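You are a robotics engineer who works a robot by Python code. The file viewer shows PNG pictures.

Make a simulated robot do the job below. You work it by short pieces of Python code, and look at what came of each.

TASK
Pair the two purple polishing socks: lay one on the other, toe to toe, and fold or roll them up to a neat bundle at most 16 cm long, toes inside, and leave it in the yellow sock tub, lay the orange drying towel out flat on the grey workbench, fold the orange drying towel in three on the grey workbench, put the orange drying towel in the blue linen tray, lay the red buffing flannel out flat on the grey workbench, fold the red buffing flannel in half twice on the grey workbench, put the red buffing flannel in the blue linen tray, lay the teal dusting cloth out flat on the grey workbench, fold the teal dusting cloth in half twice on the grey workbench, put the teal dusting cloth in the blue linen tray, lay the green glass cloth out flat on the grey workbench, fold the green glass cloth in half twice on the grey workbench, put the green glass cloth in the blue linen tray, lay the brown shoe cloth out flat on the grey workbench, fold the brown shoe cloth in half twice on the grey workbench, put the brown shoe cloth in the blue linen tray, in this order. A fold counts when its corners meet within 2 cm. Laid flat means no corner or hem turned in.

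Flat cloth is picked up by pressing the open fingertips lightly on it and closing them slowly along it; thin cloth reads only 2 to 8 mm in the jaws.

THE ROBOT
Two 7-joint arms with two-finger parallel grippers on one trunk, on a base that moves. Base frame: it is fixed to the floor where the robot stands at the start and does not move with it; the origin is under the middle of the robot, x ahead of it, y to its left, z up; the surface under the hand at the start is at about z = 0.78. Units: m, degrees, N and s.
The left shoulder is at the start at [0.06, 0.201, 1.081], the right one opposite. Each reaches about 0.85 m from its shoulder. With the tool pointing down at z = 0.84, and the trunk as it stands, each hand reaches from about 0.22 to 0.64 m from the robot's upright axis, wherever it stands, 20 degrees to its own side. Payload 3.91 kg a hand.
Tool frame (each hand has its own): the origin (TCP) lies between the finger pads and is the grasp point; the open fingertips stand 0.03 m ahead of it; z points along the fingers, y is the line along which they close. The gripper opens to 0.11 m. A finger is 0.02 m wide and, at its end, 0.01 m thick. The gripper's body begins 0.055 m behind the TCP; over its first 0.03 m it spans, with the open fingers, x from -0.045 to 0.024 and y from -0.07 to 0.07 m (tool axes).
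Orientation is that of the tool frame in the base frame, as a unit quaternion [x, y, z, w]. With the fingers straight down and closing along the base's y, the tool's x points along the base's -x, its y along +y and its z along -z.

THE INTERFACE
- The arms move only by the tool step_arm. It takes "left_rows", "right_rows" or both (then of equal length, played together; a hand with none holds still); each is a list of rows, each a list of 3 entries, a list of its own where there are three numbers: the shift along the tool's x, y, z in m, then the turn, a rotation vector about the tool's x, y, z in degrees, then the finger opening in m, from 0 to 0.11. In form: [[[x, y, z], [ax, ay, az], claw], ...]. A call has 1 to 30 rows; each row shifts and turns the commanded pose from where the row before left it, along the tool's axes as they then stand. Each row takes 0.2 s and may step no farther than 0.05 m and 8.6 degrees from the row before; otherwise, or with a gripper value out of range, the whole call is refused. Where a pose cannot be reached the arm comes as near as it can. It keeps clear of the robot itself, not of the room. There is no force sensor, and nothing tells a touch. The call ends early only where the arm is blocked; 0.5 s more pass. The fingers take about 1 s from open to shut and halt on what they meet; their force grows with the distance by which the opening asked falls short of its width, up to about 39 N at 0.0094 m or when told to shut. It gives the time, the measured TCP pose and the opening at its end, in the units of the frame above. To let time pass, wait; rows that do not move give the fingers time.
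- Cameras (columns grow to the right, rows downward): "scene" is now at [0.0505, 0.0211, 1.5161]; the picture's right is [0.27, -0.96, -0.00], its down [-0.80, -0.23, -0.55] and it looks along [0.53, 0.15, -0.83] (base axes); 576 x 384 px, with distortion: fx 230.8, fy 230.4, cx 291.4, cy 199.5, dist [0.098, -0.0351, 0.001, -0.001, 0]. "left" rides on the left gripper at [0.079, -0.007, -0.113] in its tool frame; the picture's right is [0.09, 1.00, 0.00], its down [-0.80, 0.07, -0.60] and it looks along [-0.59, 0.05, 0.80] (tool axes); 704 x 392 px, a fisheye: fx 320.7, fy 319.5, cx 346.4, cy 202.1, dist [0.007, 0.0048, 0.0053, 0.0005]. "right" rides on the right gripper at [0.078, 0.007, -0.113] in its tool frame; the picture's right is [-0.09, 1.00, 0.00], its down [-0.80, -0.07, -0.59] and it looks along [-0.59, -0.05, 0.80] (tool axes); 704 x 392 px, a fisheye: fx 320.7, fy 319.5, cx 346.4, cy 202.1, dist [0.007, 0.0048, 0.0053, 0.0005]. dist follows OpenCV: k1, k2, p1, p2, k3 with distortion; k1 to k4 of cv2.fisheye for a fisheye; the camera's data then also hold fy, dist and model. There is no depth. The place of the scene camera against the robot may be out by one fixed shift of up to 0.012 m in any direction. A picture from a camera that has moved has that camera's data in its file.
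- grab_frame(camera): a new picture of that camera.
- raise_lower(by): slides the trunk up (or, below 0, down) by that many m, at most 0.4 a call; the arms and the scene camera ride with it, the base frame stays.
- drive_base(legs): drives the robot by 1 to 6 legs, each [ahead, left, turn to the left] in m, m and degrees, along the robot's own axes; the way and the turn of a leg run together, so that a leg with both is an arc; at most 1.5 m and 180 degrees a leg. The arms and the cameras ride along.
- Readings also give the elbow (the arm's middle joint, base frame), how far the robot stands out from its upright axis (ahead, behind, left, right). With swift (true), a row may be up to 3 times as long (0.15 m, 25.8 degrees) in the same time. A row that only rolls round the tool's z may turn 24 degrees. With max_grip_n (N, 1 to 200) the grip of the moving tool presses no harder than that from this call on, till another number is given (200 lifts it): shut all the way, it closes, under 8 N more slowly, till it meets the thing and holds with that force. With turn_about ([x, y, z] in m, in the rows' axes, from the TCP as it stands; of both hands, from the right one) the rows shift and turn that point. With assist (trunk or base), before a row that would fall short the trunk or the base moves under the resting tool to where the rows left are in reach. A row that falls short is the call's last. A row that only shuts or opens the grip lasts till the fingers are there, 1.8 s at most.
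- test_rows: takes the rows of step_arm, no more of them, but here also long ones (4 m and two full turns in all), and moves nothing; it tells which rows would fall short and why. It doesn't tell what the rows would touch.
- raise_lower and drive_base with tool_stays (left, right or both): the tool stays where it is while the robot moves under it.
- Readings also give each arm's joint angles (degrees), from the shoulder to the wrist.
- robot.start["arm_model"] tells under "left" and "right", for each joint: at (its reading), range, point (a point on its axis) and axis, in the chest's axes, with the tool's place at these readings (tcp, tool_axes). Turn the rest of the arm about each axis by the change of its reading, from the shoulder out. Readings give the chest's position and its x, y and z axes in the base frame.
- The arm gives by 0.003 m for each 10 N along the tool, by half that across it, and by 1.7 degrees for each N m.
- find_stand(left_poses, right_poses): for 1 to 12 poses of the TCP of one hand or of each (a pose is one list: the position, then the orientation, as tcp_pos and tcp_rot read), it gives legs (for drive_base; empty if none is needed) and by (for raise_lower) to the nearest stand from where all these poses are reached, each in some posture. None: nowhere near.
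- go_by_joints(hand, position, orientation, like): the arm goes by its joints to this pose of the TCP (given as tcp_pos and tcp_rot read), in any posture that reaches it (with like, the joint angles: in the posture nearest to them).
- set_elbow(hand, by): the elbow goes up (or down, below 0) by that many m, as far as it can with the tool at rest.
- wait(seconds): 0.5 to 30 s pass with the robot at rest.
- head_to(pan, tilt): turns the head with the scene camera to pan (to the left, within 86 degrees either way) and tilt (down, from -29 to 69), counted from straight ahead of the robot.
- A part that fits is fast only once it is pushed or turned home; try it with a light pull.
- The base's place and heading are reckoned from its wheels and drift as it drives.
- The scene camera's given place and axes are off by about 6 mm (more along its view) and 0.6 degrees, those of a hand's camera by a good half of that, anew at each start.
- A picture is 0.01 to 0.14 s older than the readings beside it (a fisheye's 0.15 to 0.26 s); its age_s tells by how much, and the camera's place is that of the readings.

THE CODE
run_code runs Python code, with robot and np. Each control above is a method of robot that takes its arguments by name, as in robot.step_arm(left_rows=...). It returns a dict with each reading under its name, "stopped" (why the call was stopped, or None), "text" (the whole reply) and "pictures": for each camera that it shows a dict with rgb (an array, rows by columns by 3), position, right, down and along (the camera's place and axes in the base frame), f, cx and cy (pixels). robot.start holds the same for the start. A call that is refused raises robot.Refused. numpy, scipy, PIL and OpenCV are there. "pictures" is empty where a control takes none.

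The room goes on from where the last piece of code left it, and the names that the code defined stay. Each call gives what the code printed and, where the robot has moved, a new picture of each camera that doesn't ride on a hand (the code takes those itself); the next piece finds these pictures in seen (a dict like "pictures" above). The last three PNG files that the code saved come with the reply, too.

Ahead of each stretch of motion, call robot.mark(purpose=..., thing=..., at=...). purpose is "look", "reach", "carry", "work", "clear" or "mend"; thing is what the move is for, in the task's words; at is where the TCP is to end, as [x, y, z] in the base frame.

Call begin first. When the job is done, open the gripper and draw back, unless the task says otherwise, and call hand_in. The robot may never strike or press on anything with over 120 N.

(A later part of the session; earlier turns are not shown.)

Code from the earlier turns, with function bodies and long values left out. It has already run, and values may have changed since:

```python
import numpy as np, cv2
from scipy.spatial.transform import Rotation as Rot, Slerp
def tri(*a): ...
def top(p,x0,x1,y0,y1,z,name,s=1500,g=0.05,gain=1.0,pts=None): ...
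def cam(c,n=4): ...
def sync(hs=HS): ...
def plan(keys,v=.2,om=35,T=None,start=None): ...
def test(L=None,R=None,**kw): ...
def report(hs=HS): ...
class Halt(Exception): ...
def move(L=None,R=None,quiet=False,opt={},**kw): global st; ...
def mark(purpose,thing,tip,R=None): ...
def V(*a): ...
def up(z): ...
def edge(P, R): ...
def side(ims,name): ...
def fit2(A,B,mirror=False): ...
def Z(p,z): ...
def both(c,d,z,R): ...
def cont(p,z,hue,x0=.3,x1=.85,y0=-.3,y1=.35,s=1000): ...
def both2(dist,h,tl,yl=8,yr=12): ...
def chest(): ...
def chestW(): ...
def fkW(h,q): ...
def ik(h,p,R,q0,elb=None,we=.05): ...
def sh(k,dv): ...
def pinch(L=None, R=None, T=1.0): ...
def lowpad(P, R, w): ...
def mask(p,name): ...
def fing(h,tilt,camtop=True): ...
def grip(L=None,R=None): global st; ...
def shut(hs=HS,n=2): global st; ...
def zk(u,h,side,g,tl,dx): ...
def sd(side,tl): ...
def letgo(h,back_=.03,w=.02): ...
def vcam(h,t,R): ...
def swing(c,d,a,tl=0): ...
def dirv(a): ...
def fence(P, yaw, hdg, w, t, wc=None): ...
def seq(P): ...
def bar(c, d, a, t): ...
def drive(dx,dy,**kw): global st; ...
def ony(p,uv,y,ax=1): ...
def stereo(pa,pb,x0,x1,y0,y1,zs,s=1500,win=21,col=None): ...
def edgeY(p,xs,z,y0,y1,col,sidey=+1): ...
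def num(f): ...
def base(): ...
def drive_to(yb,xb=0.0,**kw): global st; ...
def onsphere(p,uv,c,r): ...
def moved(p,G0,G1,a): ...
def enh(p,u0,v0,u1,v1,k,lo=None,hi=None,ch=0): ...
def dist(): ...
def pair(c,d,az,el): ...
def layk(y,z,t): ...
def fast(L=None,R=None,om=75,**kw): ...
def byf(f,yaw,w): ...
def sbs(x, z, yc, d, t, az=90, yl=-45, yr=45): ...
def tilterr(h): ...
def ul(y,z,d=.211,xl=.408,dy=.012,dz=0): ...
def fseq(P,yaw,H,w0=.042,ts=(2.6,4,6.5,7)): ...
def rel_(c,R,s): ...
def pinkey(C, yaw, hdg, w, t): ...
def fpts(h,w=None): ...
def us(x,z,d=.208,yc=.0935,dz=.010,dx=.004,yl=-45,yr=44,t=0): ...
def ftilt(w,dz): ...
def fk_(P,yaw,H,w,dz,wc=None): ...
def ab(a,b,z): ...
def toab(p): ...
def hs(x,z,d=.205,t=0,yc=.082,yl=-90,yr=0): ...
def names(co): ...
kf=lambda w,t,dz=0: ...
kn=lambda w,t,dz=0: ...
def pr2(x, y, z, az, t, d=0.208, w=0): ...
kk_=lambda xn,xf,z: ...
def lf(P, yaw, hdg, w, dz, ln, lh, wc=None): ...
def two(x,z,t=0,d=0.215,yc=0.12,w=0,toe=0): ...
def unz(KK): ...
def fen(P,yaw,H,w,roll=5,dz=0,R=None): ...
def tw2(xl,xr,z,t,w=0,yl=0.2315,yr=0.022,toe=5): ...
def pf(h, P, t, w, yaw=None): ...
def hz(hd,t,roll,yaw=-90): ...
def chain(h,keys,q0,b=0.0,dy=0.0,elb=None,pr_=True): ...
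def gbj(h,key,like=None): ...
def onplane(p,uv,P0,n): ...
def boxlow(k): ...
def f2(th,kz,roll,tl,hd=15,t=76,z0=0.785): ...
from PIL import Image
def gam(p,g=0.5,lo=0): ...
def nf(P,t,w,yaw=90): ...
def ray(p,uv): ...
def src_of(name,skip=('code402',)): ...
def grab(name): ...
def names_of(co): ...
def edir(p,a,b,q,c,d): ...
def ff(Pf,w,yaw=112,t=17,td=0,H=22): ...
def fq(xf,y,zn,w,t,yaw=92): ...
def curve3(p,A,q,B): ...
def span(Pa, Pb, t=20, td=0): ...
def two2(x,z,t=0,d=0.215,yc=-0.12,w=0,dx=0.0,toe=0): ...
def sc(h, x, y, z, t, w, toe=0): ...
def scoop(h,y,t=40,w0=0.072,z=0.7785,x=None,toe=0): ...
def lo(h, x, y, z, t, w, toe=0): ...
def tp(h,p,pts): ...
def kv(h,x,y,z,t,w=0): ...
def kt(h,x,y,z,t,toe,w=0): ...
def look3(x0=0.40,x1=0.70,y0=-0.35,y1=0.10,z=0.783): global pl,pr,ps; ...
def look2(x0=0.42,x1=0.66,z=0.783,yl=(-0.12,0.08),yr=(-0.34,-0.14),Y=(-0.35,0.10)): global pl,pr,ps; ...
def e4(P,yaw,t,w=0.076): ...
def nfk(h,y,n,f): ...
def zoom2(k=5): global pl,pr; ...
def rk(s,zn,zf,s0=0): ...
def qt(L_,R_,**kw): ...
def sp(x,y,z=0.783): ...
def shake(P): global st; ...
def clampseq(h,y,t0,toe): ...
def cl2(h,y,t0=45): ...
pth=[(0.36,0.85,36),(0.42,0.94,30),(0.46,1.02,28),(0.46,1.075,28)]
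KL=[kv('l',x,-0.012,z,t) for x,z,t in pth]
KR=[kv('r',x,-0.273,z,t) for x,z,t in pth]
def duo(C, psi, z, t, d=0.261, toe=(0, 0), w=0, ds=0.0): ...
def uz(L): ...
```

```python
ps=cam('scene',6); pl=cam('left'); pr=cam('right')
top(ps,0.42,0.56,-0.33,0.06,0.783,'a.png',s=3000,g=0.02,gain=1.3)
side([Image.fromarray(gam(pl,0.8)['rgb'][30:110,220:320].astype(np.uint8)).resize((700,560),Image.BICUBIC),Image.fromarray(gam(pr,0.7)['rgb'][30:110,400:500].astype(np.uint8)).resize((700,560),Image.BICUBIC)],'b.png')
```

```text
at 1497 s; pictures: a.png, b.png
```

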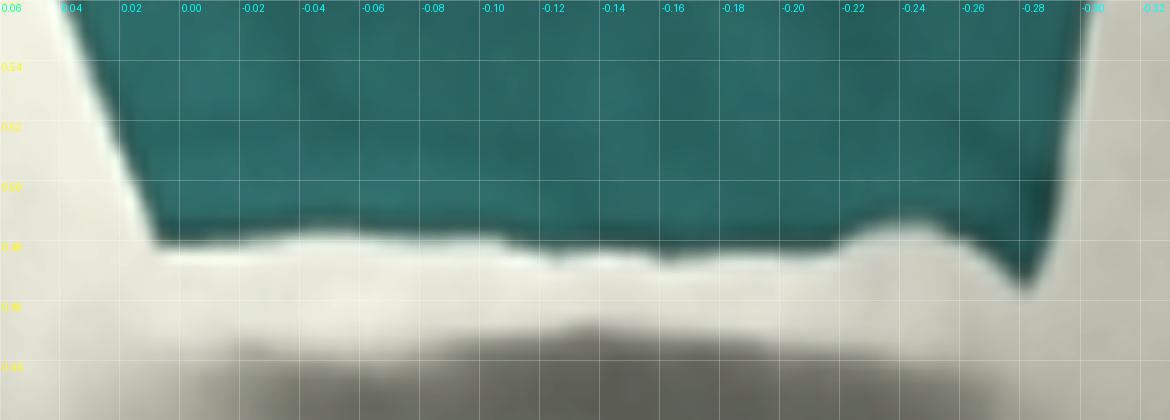

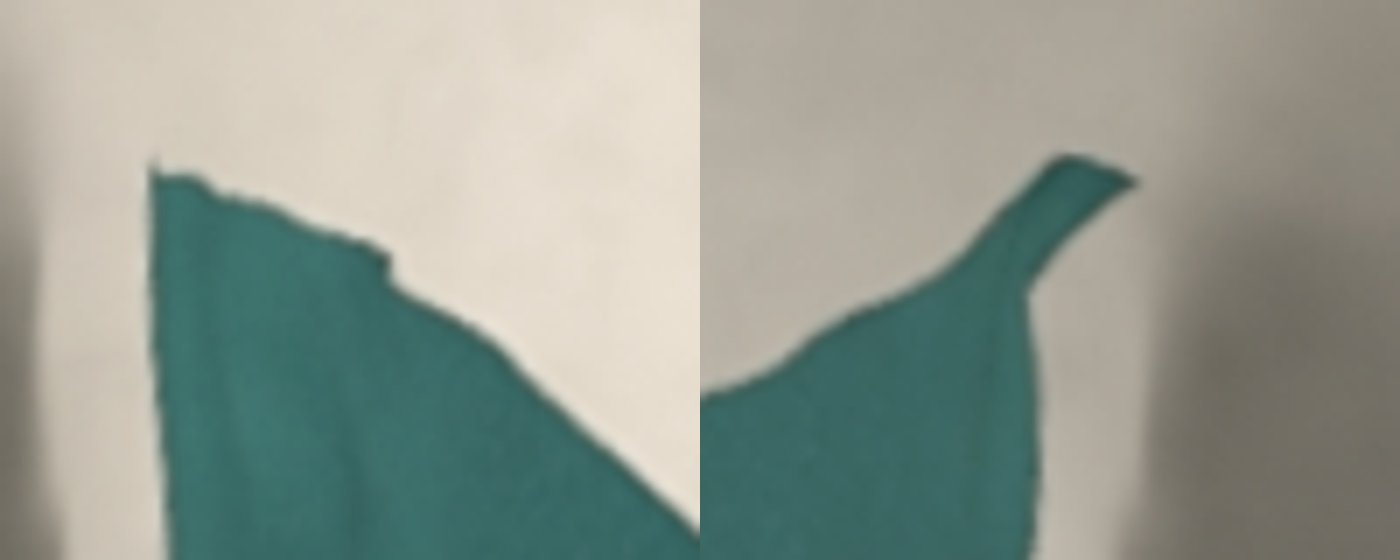

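```python
print(tri((ps,sp(0.477,0.008)),(pl,(220+153/7,30+160/7))))
print(tri((ps,sp(0.462,-0.282)),(pr,(400+438/7,30+183/7))))
t=16
L=[duo((0.46,-0.07),-28,1.075,22),duo((0.47,0.06),-60,1.072,t),duo((0.475,0.055),-69,1.048,t),duo((0.468,-0.05),-87,0.98,t),duo((0.465,-0.15),-90,0.902,t)]
L2=[duo((0.465,-0.08),-90,0.84,18),duo((0.465,-0.02),-90,0.79,20),duo((0.465,0.02),-90,0.79,15)]
print(qt(*uz(L+L2),v=0.15))
```

```text
(array([0.4619, 0.0026, 0.806 ]), [0.0014, 0.0014])
(array([ 0.4416, -0.2743,  0.8145]), [0.0014, 0.0014])
(True, 'test 30 every row is in reach\n')
at 1497 s; pictures: scene
```

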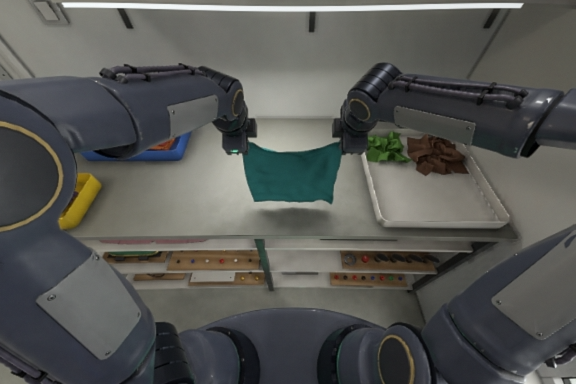

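```python
KL,KR=uz(L)
mark('work','teal dusting cloth',KL[-1][0],KL[-1][1])
move(KL,KR,v=[0.14,0.12,0.06,0.14,0.13],om=28)
def look4(x0=0.28,x1=0.66,y0=-0.24,y1=0.10,z=0.781,s=2600):
    global ps,pl,pr
    ps=cam('scene',6); pl=cam('left'); pr=cam('right')
    top(ps,x0,x1,y0,y1,z,'a.png',s=2000,gain=1.3)
    side([top(gam(pl,0.8),x0,x1,y0,y1,z,None,s=s,g=0.02),top(gam(pr,0.8),x0,x1,y0,y1,z,None,s=s,g=0.02,gain=1.3)],'b.png')
    side([Image.fromarray(gam(pl,0.8)['rgb'].astype(np.uint8)),Image.fromarray(gam(pr,0.7)['rgb'].astype(np.uint8))],'c.png')
look4()
```

```text
t 1505.8 rows 28
left tip [ 0.5962 -0.1489  0.9028] err mm [0.7 1.1 0.8] deg 0.2 w 0.0017 q [-11.6, 87.5, 49.4, 10.4, -53.4, 86.8, -160.5] elb [0.3  0.02 1.12]
right tip [ 0.333  -0.149   0.9024] err mm [-1.5  1.   0.4] deg 0.4 w 0.0016 q [-20.6, 50.8, 18.8, 96.1, -47.1, 68.6, 67.0] elb [ 0.22 -0.31  1.31]
at 1506 s; pictures: scene, a.png, b.png, c.png
```

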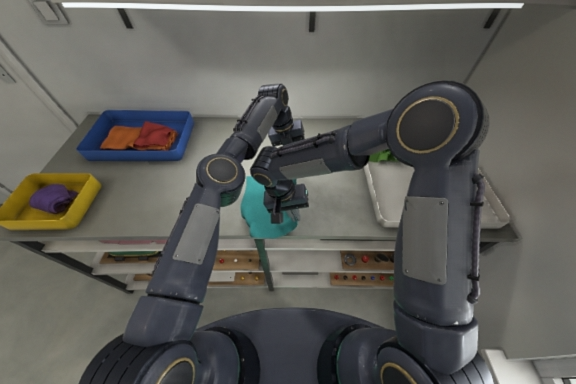

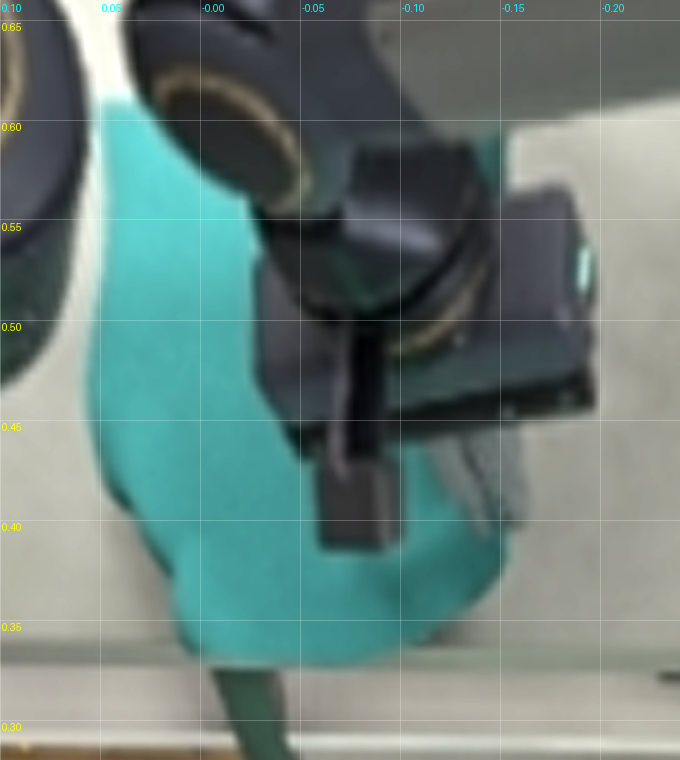

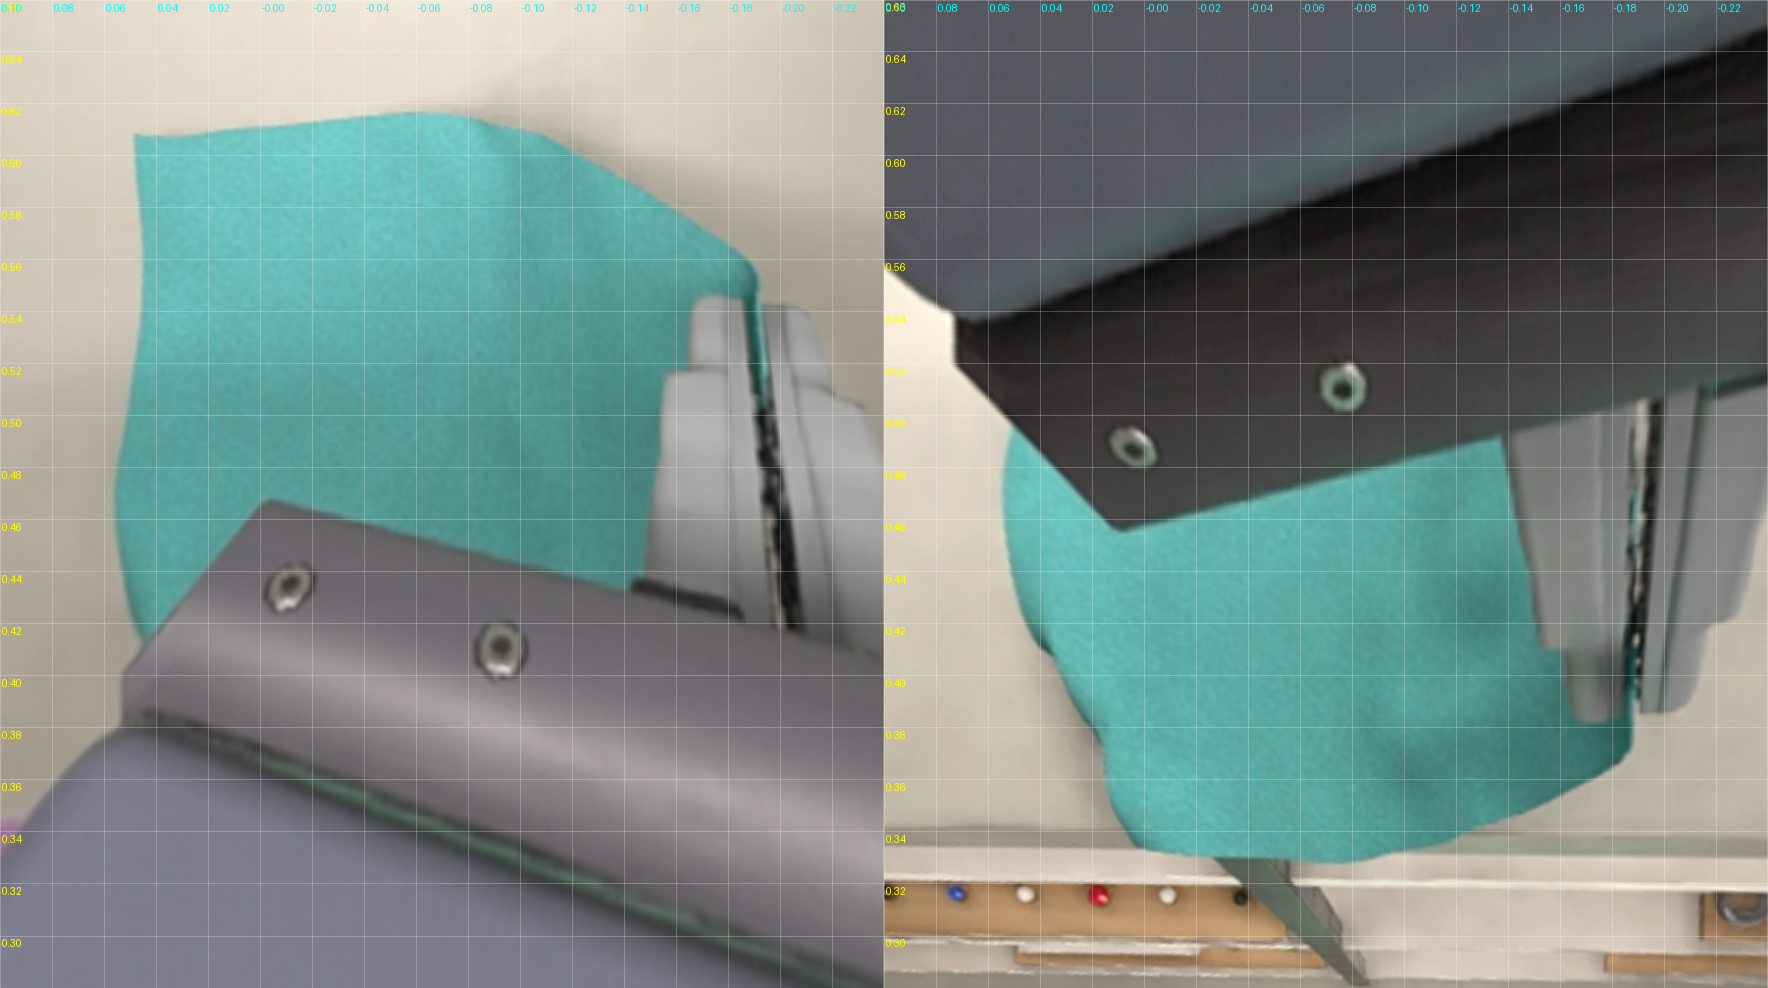

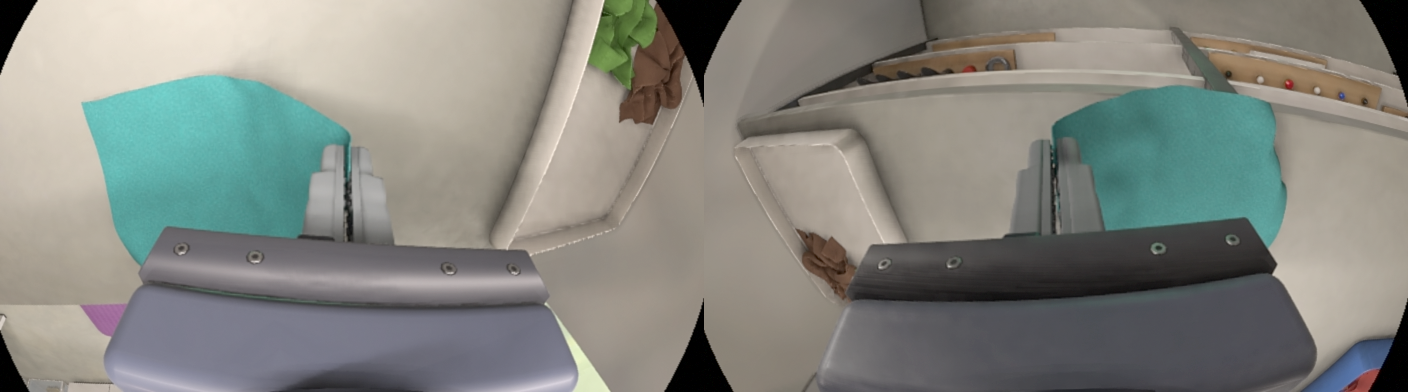

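```python
L=[duo((0.472,-0.05),-82,0.985,t),duo((0.475,0.04),-70,1.05,t),duo((0.468,0.085),-68,1.066,t)]
L1=[duo((0.487,0.028),-70,1.022,t),duo((0.478,-0.06),-82,0.97,t),duo((0.465,-0.15),-90,0.902,t)]
r=qt(*uz(L+L1+L2),v=0.15); print(r); assert r[0]
KL,KR=uz(L)
mark('mend','teal dusting cloth',KL[-1][0],KL[-1][1])
move(KL,KR,v=[0.14,0.11,0.05],om=28); st=robot.wait(seconds=1.5); look4(y1=0.2,y0=-0.14)
```

```text
(True, 'test 31 every row is in reach\n')
t 1510.7 rows 18
left tip [0.5892 0.1358 1.0682] err mm [0.2 1.9 2.2] deg 0.2 w 0.0017 q [9.6, 62.2, 46.5, 17.0, -47.1, 99.8, -157.7] elb [0.26 0.18 1.21]
right tip [0.3445 0.0361 1.0663] err mm [-2.5 -0.1  0.3] deg 0.3 w 0.0016 q [-42.7, 62.0, 26.0, 51.5, -44.8, 100.1, 42.8] elb [ 0.19 -0.19  1.3 ]
at 1512 s; pictures: scene, a.png, b.png, c.png
```

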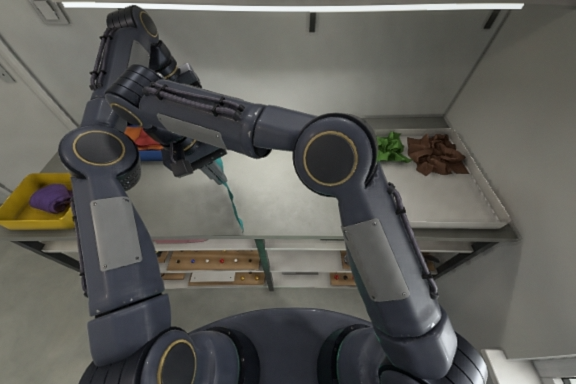

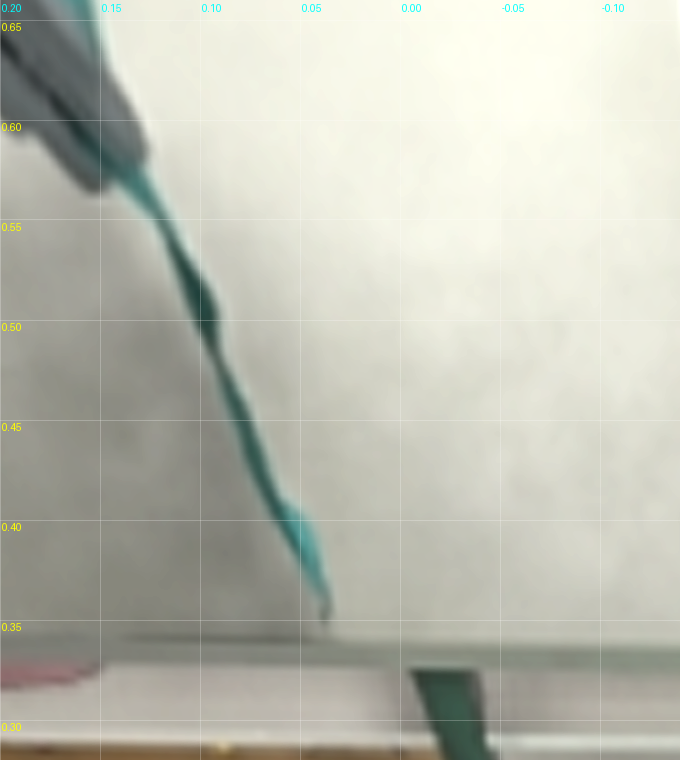

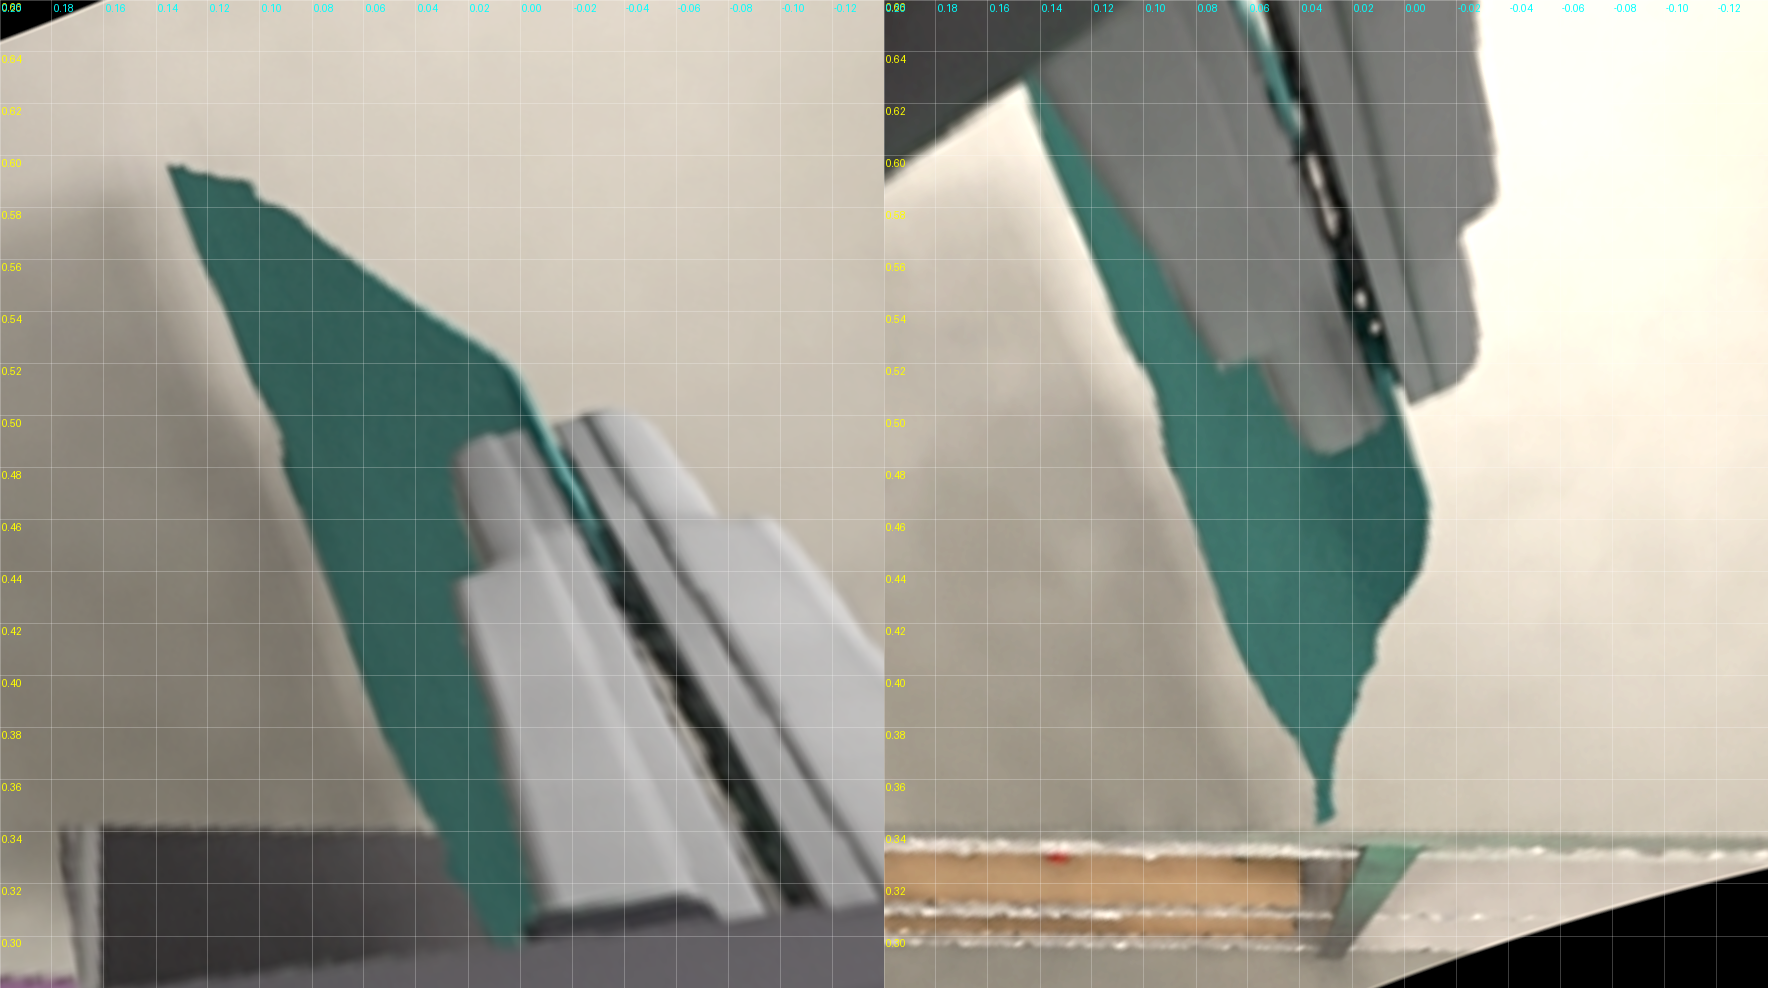

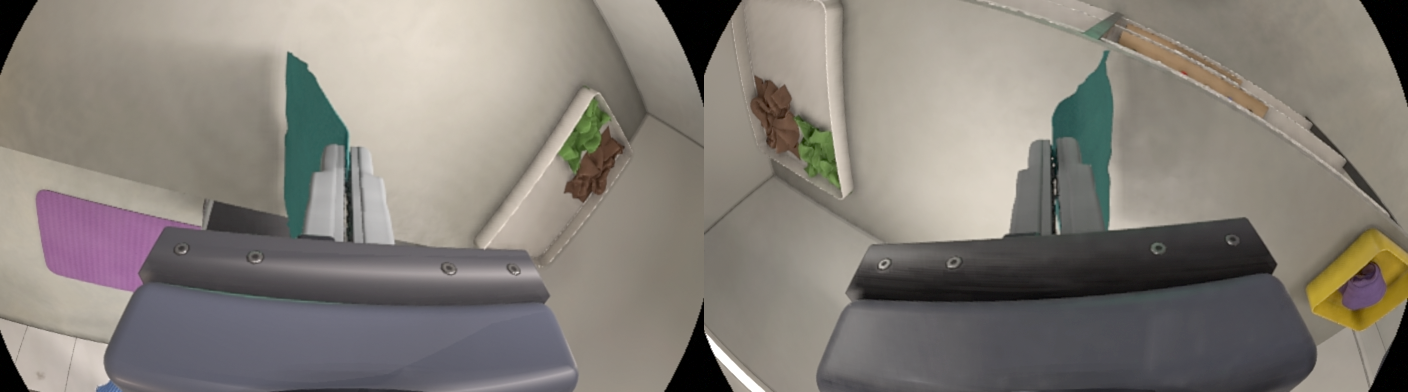

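```python
L1=[duo((0.474,0.070),-68,1.050,t),duo((0.488,0.022),-69,1.032,t),duo((0.486,-0.025),-74,1.0,t),duo((0.476,-0.085),-84,0.955,t),duo((0.465,-0.15),-90,0.902,t)]
r=qt(*uz(L1+L2),v=0.1); print(r); assert r[0]
KL,KR=uz(L1)
mark('work','teal dusting cloth',KL[-1][0],KL[-1][1])
move(KL,KR,v=[0.05,0.08,0.1,0.12,0.12],om=25); look4()
```

```text
(True, 'test 29 every row is in reach\n')
t 1517.2 rows 19
left tip [ 0.5938 -0.1479  0.902 ] err mm [-1.7  2.1 -0. ] deg 0.2 w 0.0017 q [-11.1, 86.7, 46.7, 12.4, -50.6, 86.2, -160.1] elb [0.3  0.03 1.12]
right tip [ 0.3324 -0.149   0.902 ] err mm [-2.1  1.  -0. ] deg 0.0 w 0.0016 q [-20.5, 50.8, 18.9, 95.9, -47.0, 68.9, 67.1] elb [ 0.21 -0.31  1.31]
at 1518 s; pictures: scene, a.png, b.png, c.png
```

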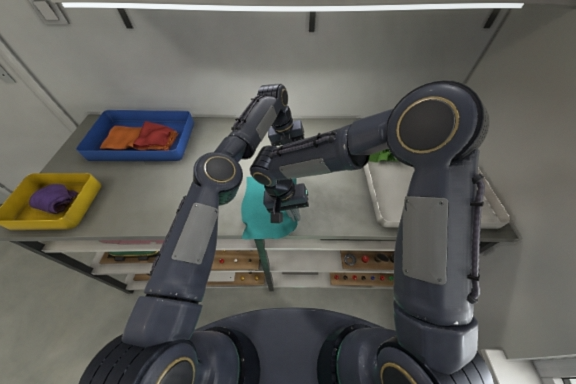

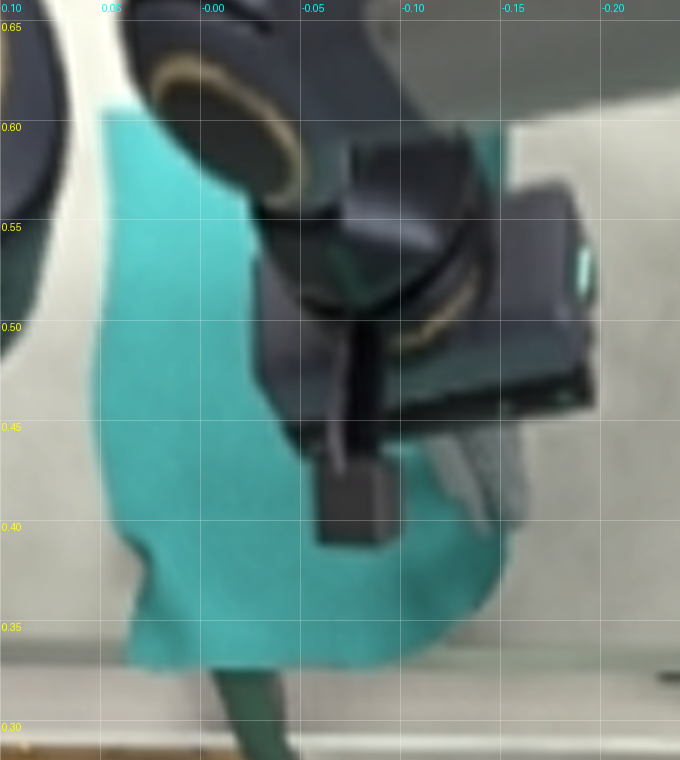

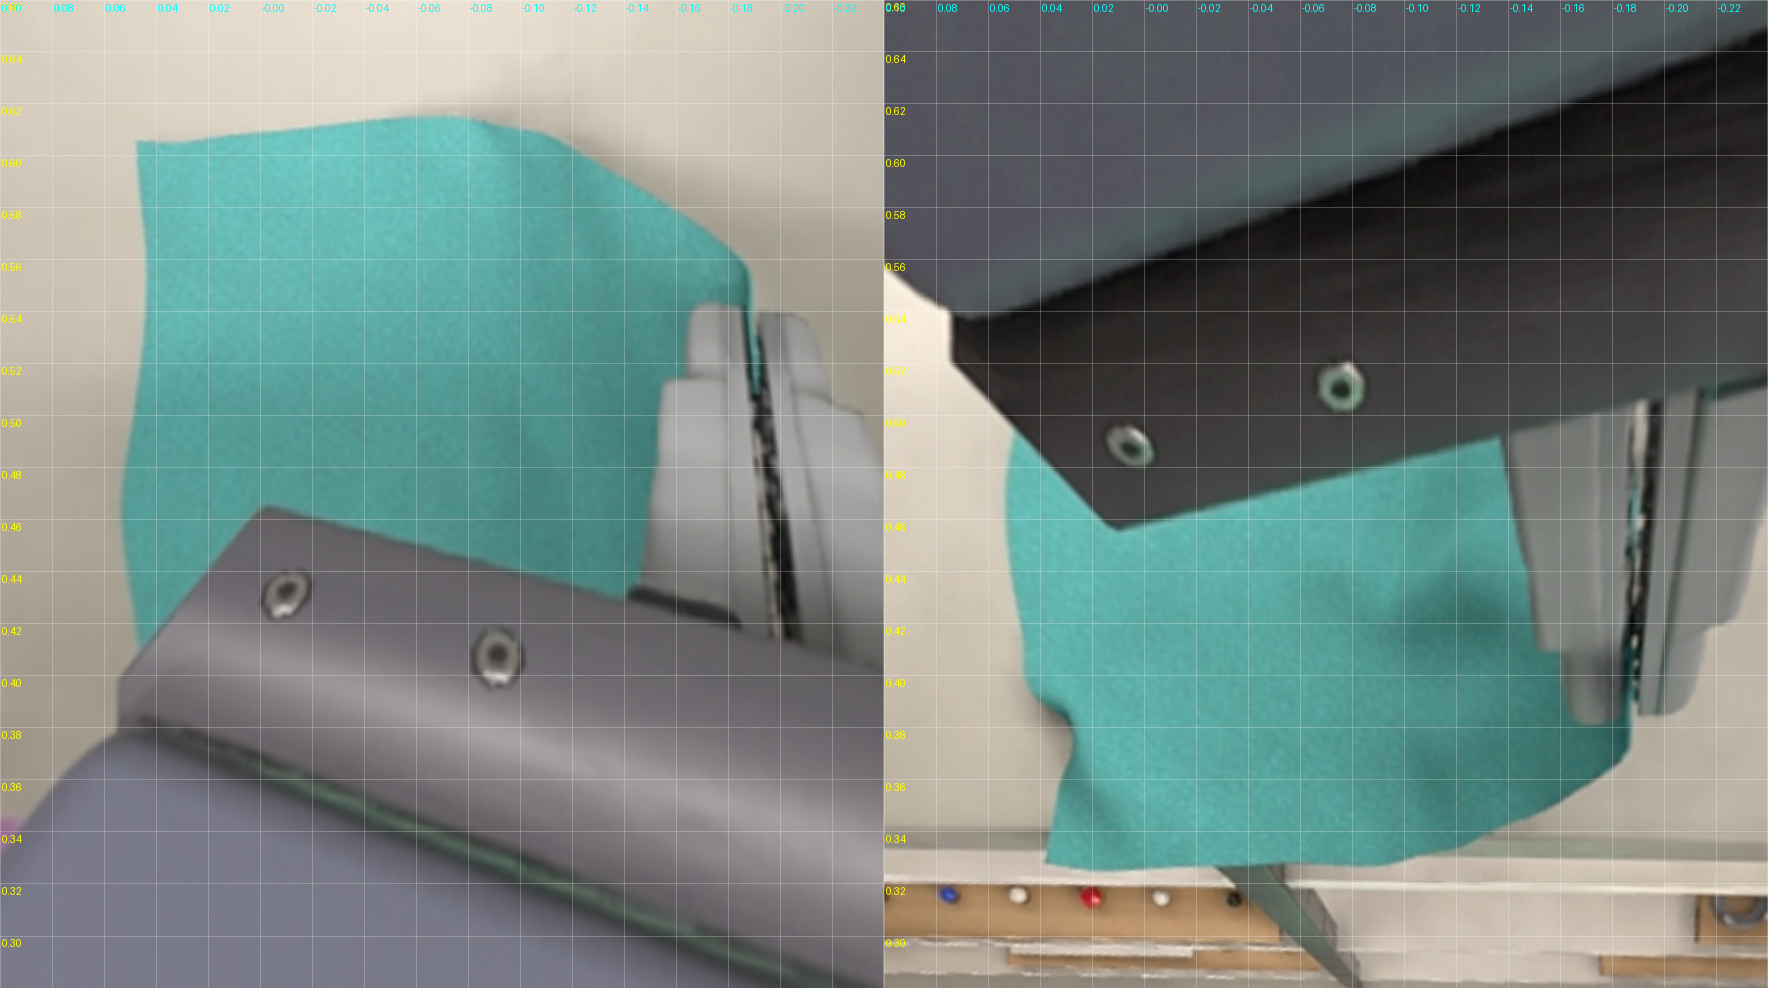

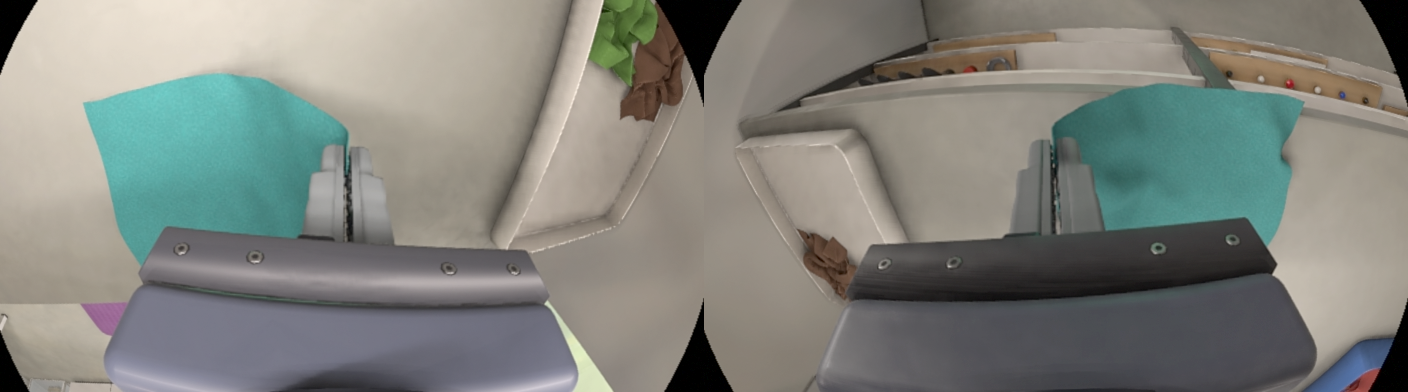

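```python
def du(s,z,t,w=0,d=0.257): return duo((0.4645,-0.1035+s),-90,z,t,d=d,w=w,ds=-0.009)
L=[du(-0.005,0.899,18),du(0.042,0.861,21),du(0.085,0.818,23),du(0.113,0.793,24)]
print(L[-1][0][0],L[-1][1][0])
r=qt(*uz(L),v=0.1); print(r); assert r[0]
KL,KR=uz(L)
mark('work','teal dusting cloth',KL[-1][0],KL[-1][1])
move(KL,KR,v=0.075); look4(y0=-0.16,y1=0.1,z=0.782,s=3000)
```

```text
[0.593 0.014 0.793] [0.336 0.005 0.793]
(False, 'test 12 left hand would fall short: row 12 (row 12: the arm would meet the other arm; short by 0.008 m and 0.0 degrees; another posture of the arm reaches the last pose; with assist the robot looks for a place from which the rows are in reach)\n')
Traceback (most recent call last):
  File "code535", line 4, in <module>
    r=qt(*uz(L),v=0.1); print(r); assert r[0]
                                         ~^^^
AssertionError
at 1518 s; pictures: scene
```

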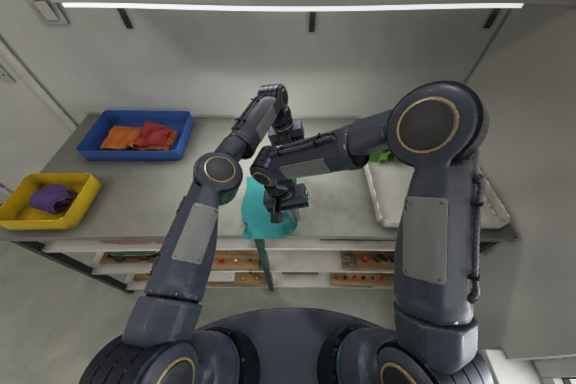

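```python
def du2(s,z,tl,tr,w=0): return [du(s,z,tl,w)[0],du(s,z,tr,w)[1]]
for tl,tr in ((24,18),(24,12),(20,8),(28,14),(16,12)):
    L=[du2(-0.005,0.899,18,16),du2(0.042,0.861,(18+tl)/2,(16+tr)/2),du2(0.085,0.818,tl,tr),du2(0.113,0.793,tl,tr)]
    P=[du2(0.118,0.791,tl,tr,0.008),du2(0.15,0.789,tl-6,tr-6,0.012),du2(0.16,0.83,tl-10,tr-10,0.03)]
    print(tl,tr,qt(*uz(L+P),v=0.08))
```

```text
24 18 (True, 'test 20 every row is in reach\n')
24 12 (True, 'test 20 every row is in reach\n')
20 8 (True, 'test 20 every row is in reach\n')
28 14 (False, 'test 20 left hand would fall short: row 16 (row 16: joint 7 at its end (1 is at the shoulder); short by 0.007 m and 2.0 degrees; another posture of the arm reaches the last pose; with assist the robot looks for a place from which the rows are in reach)\n')
16 12 (True, 'test 20 every row is in reach\n')
at 1518 s; pictures: scene
```

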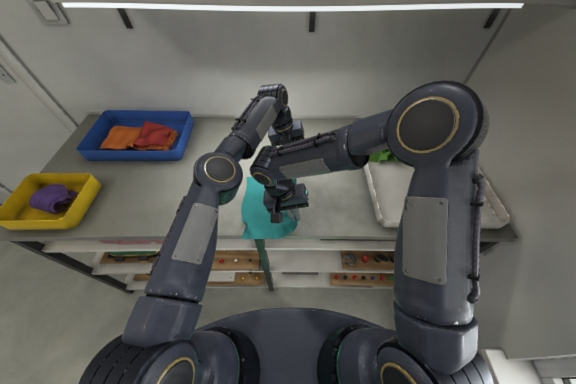

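```python
tl,tr=22,16
L=[du2(-0.005,0.899,18,16),du2(0.042,0.861,20,16),du2(0.085,0.818,tl,tr),du2(0.113,0.793,tl,tr)]
KL,KR=uz(L); assert test(KL,KR,v=0.075)
mark('work','teal dusting cloth',KL[-1][0],KL[-1][1])
move(KL,KR,v=0.075); look4(y0=-0.16,y1=0.1,z=0.782,s=3000)
```

```text
test 15 every row is in reach
t 1521.7 rows 15
left tip [0.5932 0.0155 0.7913] err mm [ 0.2  1.5 -1.7] deg 0.1 w 0.0017 q [15.0, 85.6, 49.7, 30.5, -50.1, 74.7, -172.3] elb [0.29 0.17 1.07]
right tip [0.3345 0.0053 0.795 ] err mm [-1.5  0.3  2. ] deg 0.0 w 0.0016 q [-33.8, 79.6, 17.6, 68.2, -47.2, 70.0, 73.1] elb [ 0.24 -0.17  1.2 ]
at 1522 s; pictures: scene, a.png, b.png, c.png
```

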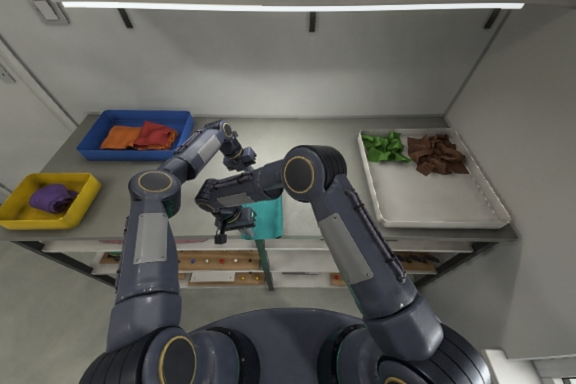

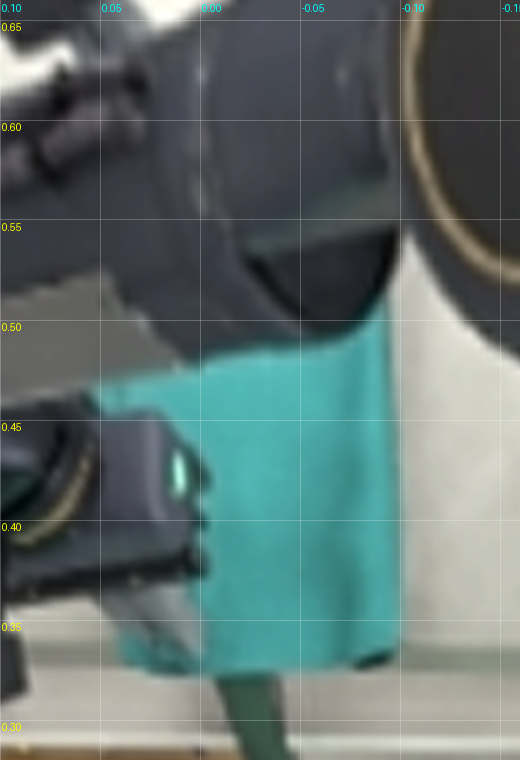

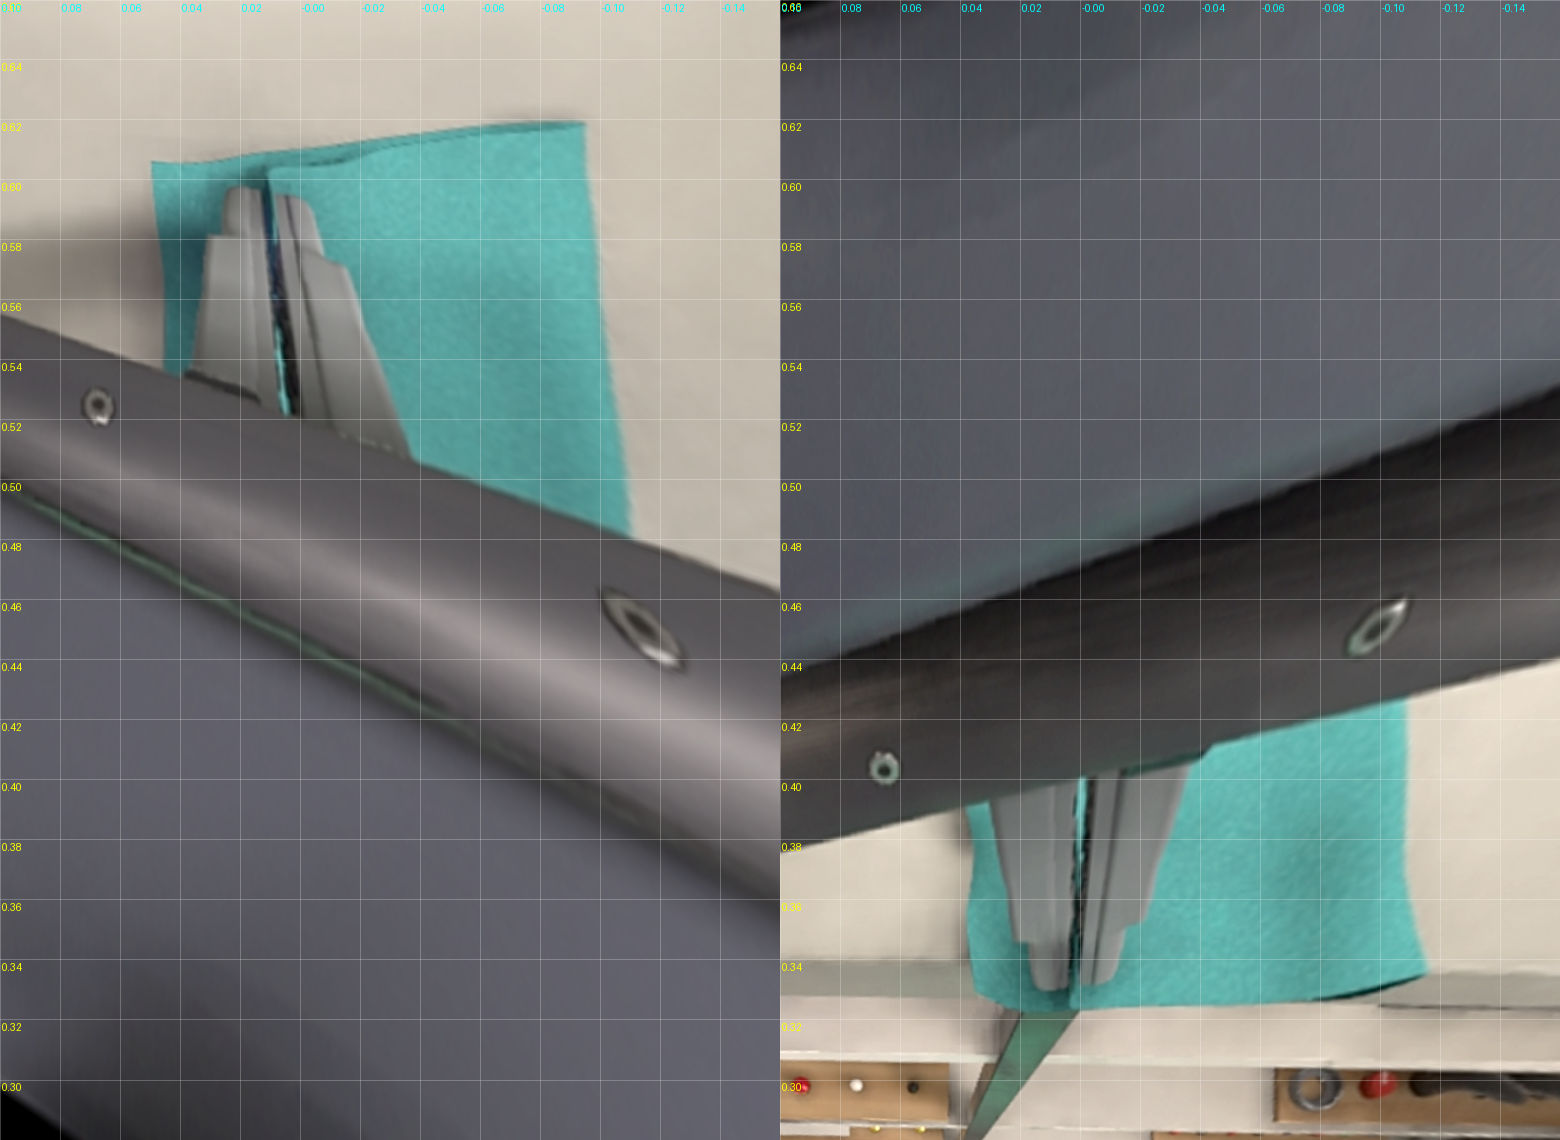

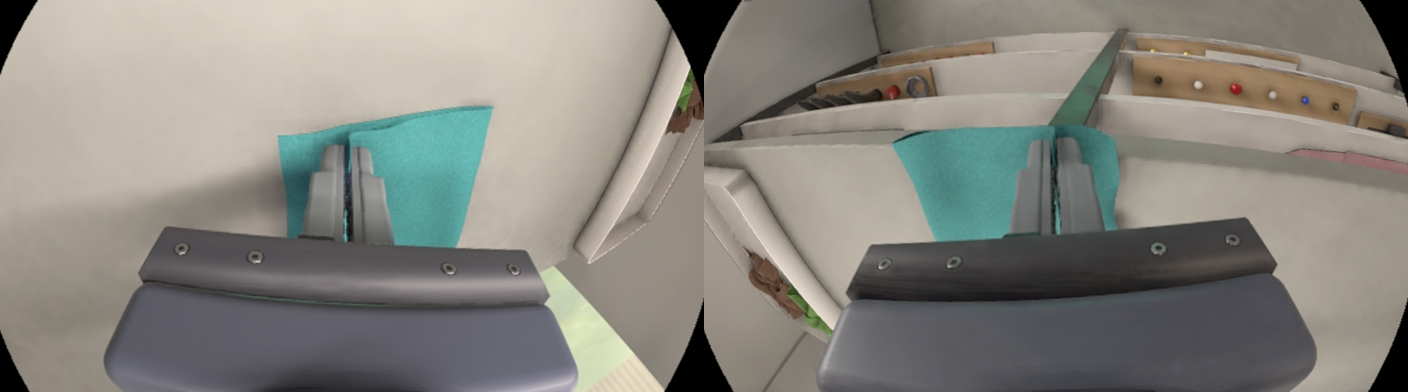

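```python
P=[du2(0.116,0.7925,tl,tr,0.009),du2(0.135,0.791,tl,tr,0.011),du2(0.153,0.792,tl-3,tr-3,0.014),du2(0.163,0.835,tl-10,tr-10,0.03)]
KL,KR=uz(P); kw=dict(v=[0.04,0.04,0.04,0.09],T=[.6,0,0,0]); assert test(KL,KR,**kw)
mark('clear','teal dusting cloth',KL[-1][0],KL[-1][1])
move(KL,KR,**kw); look4(y0=-0.16,y1=0.1,z=0.782,s=3000)
```

```text
test 12 every row is in reach
t 1524.8 rows 12
left tip [0.5909 0.0658 0.8362] err mm [-2.1  1.8  1.2] deg 0.3 w 0.0295 q [17.7, 82.7, 64.2, 34.0, -72.6, 83.7, -166.6] elb [0.29 0.19 1.09]
right tip [0.334  0.0567 0.8345] err mm [-2.   1.7 -0.5] deg 0.2 w 0.0298 q [-34.0, 76.1, 22.1, 66.7, -44.4, 67.1, 71.8] elb [ 0.24 -0.18  1.22]
at 1525 s; pictures: scene, a.png, b.png, c.png
```

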